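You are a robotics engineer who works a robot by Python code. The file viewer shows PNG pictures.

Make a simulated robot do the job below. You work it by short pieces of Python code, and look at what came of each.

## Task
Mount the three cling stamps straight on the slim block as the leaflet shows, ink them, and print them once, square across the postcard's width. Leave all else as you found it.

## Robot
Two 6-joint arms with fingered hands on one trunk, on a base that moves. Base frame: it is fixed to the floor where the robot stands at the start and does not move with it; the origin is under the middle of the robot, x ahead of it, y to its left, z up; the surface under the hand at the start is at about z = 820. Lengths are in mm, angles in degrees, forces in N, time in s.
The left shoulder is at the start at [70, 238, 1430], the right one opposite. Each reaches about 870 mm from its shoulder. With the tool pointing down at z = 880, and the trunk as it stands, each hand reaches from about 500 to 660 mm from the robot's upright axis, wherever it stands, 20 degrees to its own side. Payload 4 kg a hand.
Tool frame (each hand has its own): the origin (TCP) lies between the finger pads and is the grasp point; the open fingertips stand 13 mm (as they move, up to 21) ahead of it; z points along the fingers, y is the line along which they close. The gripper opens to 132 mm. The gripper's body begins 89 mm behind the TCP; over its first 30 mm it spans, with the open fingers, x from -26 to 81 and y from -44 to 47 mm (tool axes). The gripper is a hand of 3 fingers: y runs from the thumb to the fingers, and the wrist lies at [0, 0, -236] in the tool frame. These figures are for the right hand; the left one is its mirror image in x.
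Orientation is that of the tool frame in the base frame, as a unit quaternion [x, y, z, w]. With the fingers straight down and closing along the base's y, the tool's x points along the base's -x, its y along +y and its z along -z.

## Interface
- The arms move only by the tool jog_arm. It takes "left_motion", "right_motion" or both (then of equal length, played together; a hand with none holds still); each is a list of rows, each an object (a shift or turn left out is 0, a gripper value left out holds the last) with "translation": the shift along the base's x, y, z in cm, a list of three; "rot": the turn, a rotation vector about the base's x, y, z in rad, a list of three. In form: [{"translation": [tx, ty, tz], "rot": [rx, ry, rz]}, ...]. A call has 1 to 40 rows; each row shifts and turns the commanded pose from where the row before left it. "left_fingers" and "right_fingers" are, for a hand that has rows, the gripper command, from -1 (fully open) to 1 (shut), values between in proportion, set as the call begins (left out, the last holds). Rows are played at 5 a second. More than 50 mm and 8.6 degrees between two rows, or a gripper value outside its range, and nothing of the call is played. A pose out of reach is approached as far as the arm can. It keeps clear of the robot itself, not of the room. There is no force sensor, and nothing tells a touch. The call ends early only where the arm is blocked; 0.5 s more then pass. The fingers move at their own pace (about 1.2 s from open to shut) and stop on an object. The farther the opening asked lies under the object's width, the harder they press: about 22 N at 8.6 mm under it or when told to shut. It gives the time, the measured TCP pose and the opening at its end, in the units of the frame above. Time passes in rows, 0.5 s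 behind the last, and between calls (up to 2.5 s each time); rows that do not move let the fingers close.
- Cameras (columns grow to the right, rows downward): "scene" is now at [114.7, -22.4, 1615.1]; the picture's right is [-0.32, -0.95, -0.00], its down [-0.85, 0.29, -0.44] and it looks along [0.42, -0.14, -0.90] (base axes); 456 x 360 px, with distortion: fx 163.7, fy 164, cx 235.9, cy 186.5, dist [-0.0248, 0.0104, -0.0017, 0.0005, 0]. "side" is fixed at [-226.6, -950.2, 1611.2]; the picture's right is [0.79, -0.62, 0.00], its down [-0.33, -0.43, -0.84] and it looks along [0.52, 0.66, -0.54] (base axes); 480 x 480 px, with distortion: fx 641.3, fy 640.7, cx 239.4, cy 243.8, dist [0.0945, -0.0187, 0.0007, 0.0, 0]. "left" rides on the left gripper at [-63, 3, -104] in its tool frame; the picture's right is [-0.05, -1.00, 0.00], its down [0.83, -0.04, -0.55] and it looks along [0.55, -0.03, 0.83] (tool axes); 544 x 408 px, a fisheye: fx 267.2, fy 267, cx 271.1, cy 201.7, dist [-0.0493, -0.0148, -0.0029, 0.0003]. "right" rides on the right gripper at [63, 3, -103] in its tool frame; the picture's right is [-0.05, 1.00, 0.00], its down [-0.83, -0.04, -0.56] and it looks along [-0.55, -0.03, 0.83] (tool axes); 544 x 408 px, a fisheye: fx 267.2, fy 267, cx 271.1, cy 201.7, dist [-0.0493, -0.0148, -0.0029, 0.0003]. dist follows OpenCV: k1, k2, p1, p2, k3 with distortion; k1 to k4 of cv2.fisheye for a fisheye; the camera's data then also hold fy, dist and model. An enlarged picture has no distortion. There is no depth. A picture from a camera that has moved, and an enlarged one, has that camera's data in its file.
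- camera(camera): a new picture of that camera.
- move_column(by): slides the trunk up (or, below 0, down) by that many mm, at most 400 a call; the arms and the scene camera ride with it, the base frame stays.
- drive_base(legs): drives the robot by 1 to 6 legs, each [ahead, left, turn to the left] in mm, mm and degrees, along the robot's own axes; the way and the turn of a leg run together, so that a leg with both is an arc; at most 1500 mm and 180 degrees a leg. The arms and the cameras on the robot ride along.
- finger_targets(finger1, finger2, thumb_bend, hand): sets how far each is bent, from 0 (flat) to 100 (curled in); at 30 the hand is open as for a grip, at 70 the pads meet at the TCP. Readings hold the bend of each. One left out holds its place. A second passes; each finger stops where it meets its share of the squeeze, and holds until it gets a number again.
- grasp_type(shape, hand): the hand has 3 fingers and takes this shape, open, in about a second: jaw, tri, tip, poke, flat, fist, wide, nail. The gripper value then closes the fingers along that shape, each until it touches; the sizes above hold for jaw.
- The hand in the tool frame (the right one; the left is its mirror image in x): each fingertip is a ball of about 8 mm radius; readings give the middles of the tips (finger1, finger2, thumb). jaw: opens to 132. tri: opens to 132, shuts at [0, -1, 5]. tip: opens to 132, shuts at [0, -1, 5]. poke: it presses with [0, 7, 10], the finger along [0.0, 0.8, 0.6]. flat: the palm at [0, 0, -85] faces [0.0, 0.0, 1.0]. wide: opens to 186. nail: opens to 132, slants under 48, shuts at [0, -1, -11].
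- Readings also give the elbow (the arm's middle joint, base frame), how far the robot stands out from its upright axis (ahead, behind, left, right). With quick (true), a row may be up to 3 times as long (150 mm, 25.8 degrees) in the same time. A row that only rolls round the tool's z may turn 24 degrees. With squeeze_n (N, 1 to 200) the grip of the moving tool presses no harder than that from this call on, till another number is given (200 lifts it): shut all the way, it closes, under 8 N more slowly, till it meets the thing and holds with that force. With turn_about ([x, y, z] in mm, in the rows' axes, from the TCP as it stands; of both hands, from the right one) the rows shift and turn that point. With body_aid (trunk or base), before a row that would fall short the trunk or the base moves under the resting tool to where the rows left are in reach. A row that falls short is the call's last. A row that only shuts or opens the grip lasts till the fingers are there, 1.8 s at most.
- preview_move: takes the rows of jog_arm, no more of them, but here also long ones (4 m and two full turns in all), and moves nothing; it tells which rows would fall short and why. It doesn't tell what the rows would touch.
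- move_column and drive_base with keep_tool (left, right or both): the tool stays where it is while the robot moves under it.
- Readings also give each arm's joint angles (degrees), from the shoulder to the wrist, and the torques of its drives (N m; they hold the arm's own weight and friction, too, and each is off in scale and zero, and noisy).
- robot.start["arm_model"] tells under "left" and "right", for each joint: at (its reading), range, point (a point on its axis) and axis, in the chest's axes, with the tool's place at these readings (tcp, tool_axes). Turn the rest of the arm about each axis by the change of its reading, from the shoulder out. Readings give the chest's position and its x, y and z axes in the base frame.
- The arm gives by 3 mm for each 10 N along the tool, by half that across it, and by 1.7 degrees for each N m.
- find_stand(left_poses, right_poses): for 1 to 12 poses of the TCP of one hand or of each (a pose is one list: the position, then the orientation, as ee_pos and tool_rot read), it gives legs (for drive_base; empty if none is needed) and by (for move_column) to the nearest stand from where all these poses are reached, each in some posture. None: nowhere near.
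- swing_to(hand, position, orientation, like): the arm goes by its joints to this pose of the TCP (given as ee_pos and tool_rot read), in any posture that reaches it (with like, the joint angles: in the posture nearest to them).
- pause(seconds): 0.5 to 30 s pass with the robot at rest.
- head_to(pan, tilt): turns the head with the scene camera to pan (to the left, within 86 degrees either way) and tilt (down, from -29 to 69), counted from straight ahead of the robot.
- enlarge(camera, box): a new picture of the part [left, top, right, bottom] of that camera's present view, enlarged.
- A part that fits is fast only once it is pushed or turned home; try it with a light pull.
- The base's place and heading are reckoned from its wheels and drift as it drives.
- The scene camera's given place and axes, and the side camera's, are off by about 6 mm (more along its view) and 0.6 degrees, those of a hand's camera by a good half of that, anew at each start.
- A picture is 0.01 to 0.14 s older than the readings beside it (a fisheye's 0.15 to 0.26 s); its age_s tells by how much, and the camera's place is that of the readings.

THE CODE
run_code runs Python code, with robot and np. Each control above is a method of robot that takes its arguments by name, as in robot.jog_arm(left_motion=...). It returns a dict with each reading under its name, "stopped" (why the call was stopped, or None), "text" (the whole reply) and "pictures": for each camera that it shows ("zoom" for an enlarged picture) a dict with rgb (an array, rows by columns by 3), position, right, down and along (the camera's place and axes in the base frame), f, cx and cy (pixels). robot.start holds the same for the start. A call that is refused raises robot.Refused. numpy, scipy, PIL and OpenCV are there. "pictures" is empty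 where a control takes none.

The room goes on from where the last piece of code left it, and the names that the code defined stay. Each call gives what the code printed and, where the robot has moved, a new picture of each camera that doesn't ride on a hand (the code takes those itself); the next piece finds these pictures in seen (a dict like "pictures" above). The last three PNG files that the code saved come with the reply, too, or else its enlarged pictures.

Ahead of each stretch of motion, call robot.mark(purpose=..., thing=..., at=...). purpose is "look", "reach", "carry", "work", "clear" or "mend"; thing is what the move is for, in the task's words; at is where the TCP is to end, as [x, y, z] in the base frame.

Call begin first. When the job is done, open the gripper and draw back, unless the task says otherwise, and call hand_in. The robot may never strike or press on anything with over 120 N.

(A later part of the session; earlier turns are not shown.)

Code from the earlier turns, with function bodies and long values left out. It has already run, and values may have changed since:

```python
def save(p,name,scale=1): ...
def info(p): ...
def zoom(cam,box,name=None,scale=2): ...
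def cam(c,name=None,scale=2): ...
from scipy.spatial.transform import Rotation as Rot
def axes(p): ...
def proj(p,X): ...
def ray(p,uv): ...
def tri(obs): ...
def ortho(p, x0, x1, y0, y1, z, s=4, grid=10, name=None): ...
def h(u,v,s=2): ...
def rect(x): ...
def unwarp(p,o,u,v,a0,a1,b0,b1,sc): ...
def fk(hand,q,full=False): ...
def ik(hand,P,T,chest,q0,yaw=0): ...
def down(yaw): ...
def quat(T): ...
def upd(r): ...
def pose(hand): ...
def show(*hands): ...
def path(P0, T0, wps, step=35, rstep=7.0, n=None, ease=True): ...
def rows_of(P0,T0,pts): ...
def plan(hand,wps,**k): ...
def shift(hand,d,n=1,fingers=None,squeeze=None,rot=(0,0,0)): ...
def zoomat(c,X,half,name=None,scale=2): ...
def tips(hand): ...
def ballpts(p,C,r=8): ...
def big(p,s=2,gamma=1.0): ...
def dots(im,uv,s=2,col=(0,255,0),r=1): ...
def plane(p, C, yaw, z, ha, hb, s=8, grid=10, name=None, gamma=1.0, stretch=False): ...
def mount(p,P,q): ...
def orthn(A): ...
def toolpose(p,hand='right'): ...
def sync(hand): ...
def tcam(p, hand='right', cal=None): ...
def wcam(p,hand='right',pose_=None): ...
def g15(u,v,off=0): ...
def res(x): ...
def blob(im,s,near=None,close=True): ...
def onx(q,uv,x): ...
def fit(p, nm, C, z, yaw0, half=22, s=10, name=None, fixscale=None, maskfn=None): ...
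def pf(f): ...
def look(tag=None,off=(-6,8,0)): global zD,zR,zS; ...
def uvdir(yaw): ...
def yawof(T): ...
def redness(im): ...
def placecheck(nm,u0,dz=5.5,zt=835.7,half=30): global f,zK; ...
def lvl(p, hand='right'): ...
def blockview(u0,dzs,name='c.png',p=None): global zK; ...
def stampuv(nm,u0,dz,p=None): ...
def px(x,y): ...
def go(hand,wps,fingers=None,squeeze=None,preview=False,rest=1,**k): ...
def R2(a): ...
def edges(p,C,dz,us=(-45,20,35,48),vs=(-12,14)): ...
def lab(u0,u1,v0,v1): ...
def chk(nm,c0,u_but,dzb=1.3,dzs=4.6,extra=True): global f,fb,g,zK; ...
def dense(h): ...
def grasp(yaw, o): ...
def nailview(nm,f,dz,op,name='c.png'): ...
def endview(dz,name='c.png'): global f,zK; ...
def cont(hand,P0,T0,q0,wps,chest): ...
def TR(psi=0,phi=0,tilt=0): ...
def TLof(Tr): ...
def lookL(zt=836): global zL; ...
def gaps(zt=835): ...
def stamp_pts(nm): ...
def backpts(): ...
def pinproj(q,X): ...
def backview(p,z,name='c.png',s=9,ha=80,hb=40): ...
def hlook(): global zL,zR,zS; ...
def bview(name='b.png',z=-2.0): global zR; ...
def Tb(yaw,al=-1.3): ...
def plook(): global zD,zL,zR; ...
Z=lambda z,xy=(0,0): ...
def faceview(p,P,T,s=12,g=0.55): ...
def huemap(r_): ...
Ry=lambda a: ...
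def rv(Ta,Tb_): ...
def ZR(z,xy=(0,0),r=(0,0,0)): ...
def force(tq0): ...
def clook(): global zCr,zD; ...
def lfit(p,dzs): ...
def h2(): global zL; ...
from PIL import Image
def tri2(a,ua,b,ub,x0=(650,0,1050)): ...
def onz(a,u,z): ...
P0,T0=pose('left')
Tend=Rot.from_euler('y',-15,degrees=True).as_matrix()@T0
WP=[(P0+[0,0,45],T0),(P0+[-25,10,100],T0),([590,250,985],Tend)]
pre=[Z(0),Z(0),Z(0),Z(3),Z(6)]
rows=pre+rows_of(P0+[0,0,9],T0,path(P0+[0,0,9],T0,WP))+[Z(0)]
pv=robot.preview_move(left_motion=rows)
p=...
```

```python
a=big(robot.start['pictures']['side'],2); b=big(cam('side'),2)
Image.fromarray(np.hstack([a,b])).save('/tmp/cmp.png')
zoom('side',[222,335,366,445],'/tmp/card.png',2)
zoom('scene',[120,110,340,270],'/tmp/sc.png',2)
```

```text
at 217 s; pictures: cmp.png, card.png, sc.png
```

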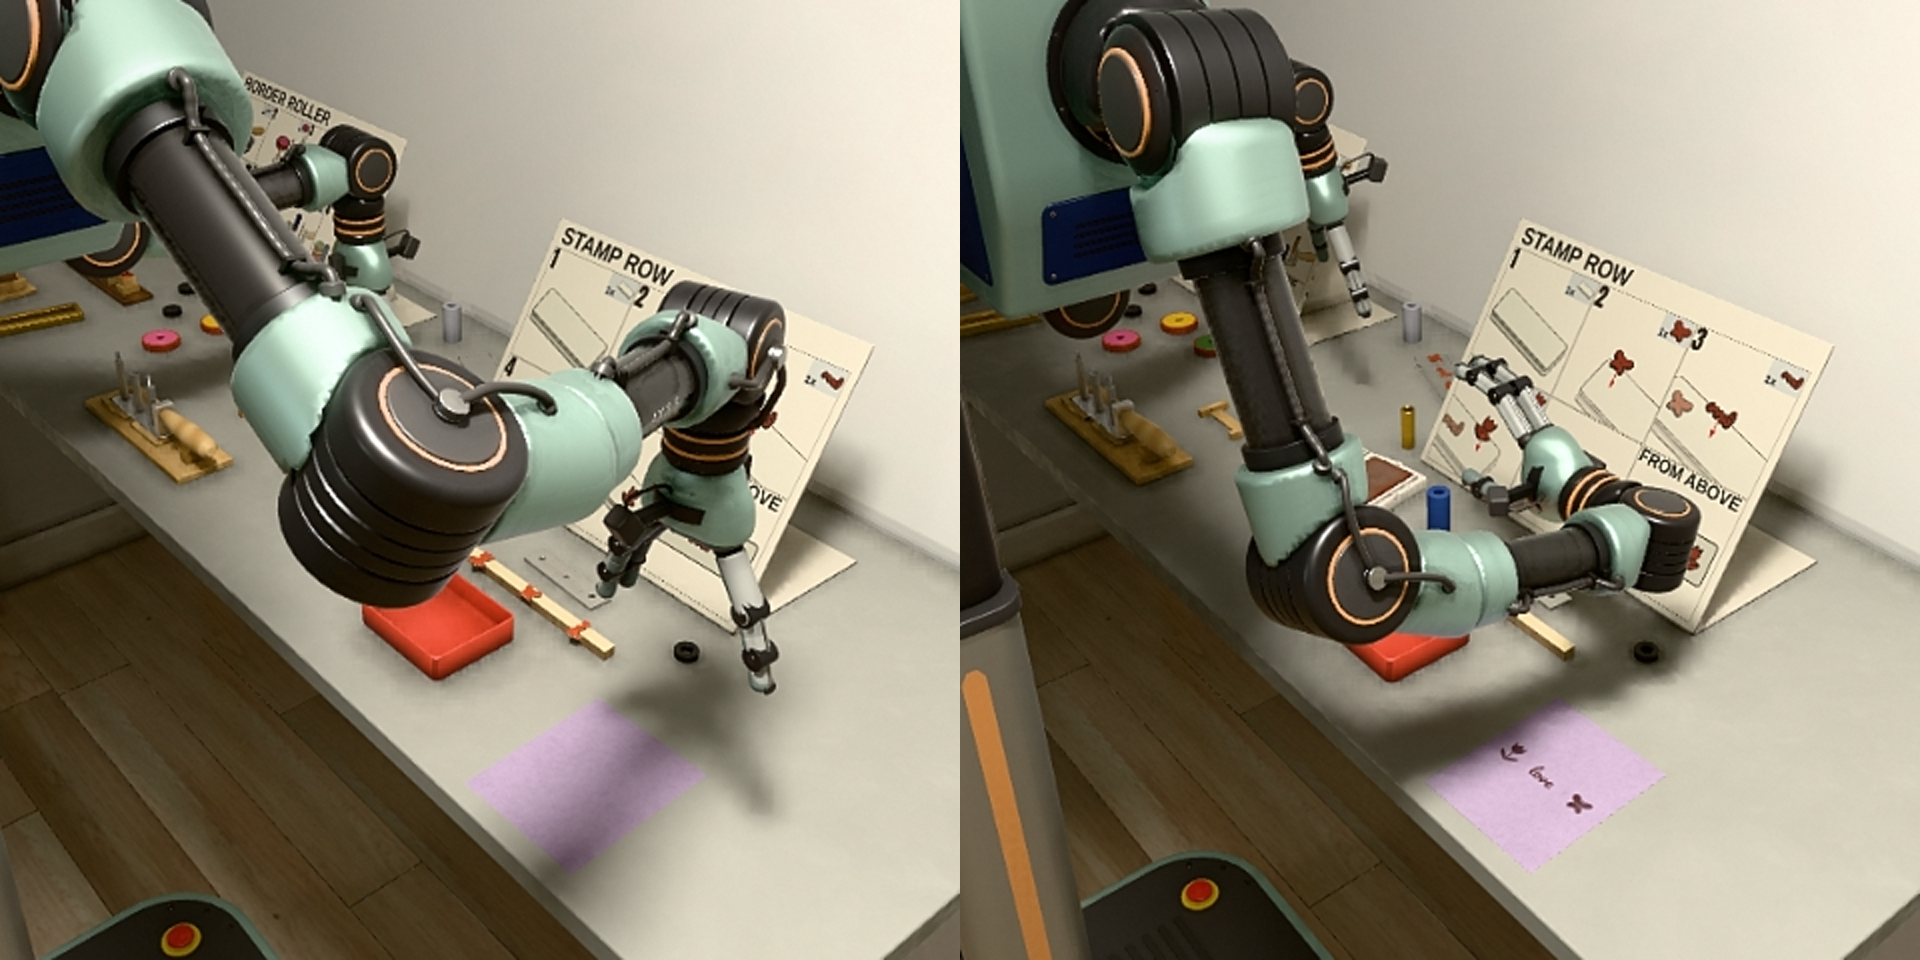

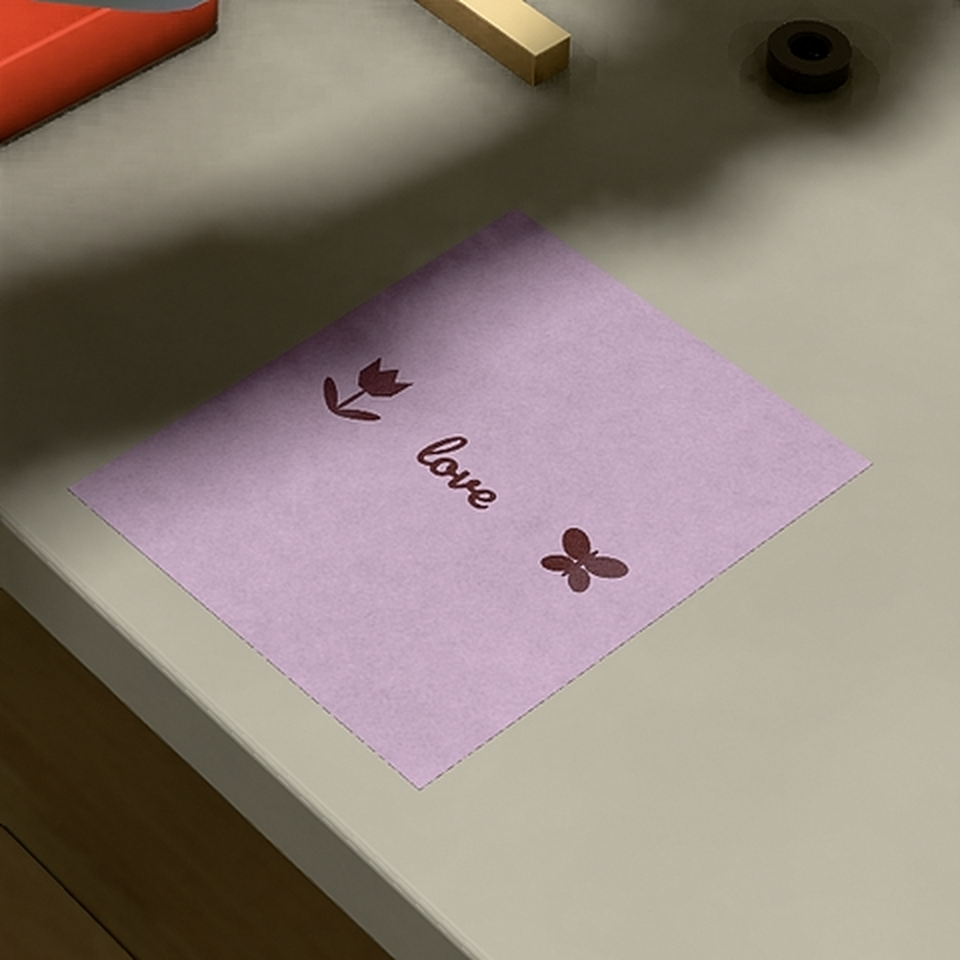

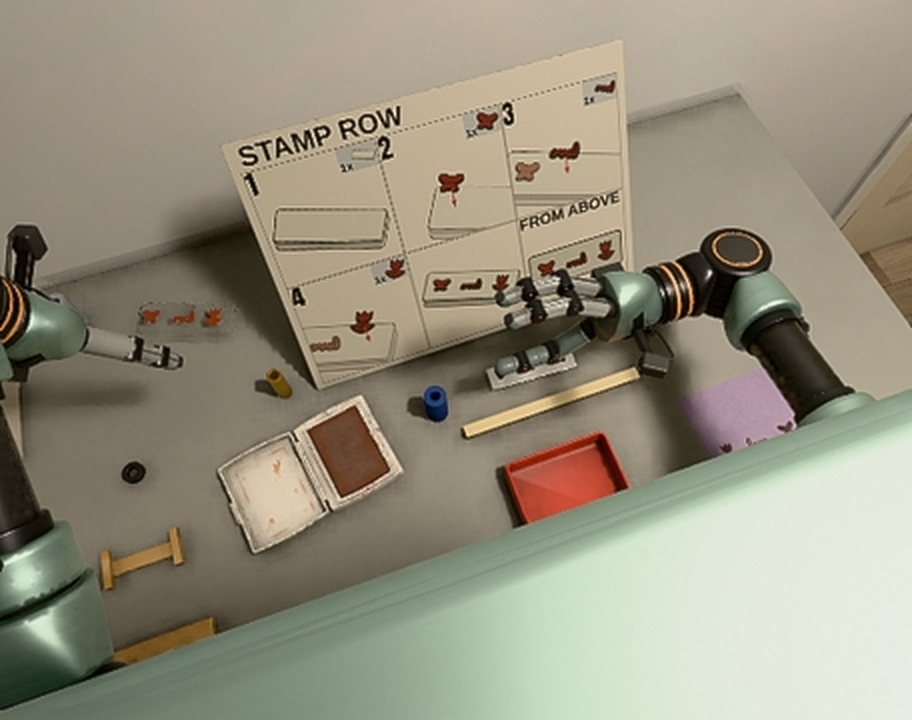

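Request:
hand_in()

```text
Handed in.
```

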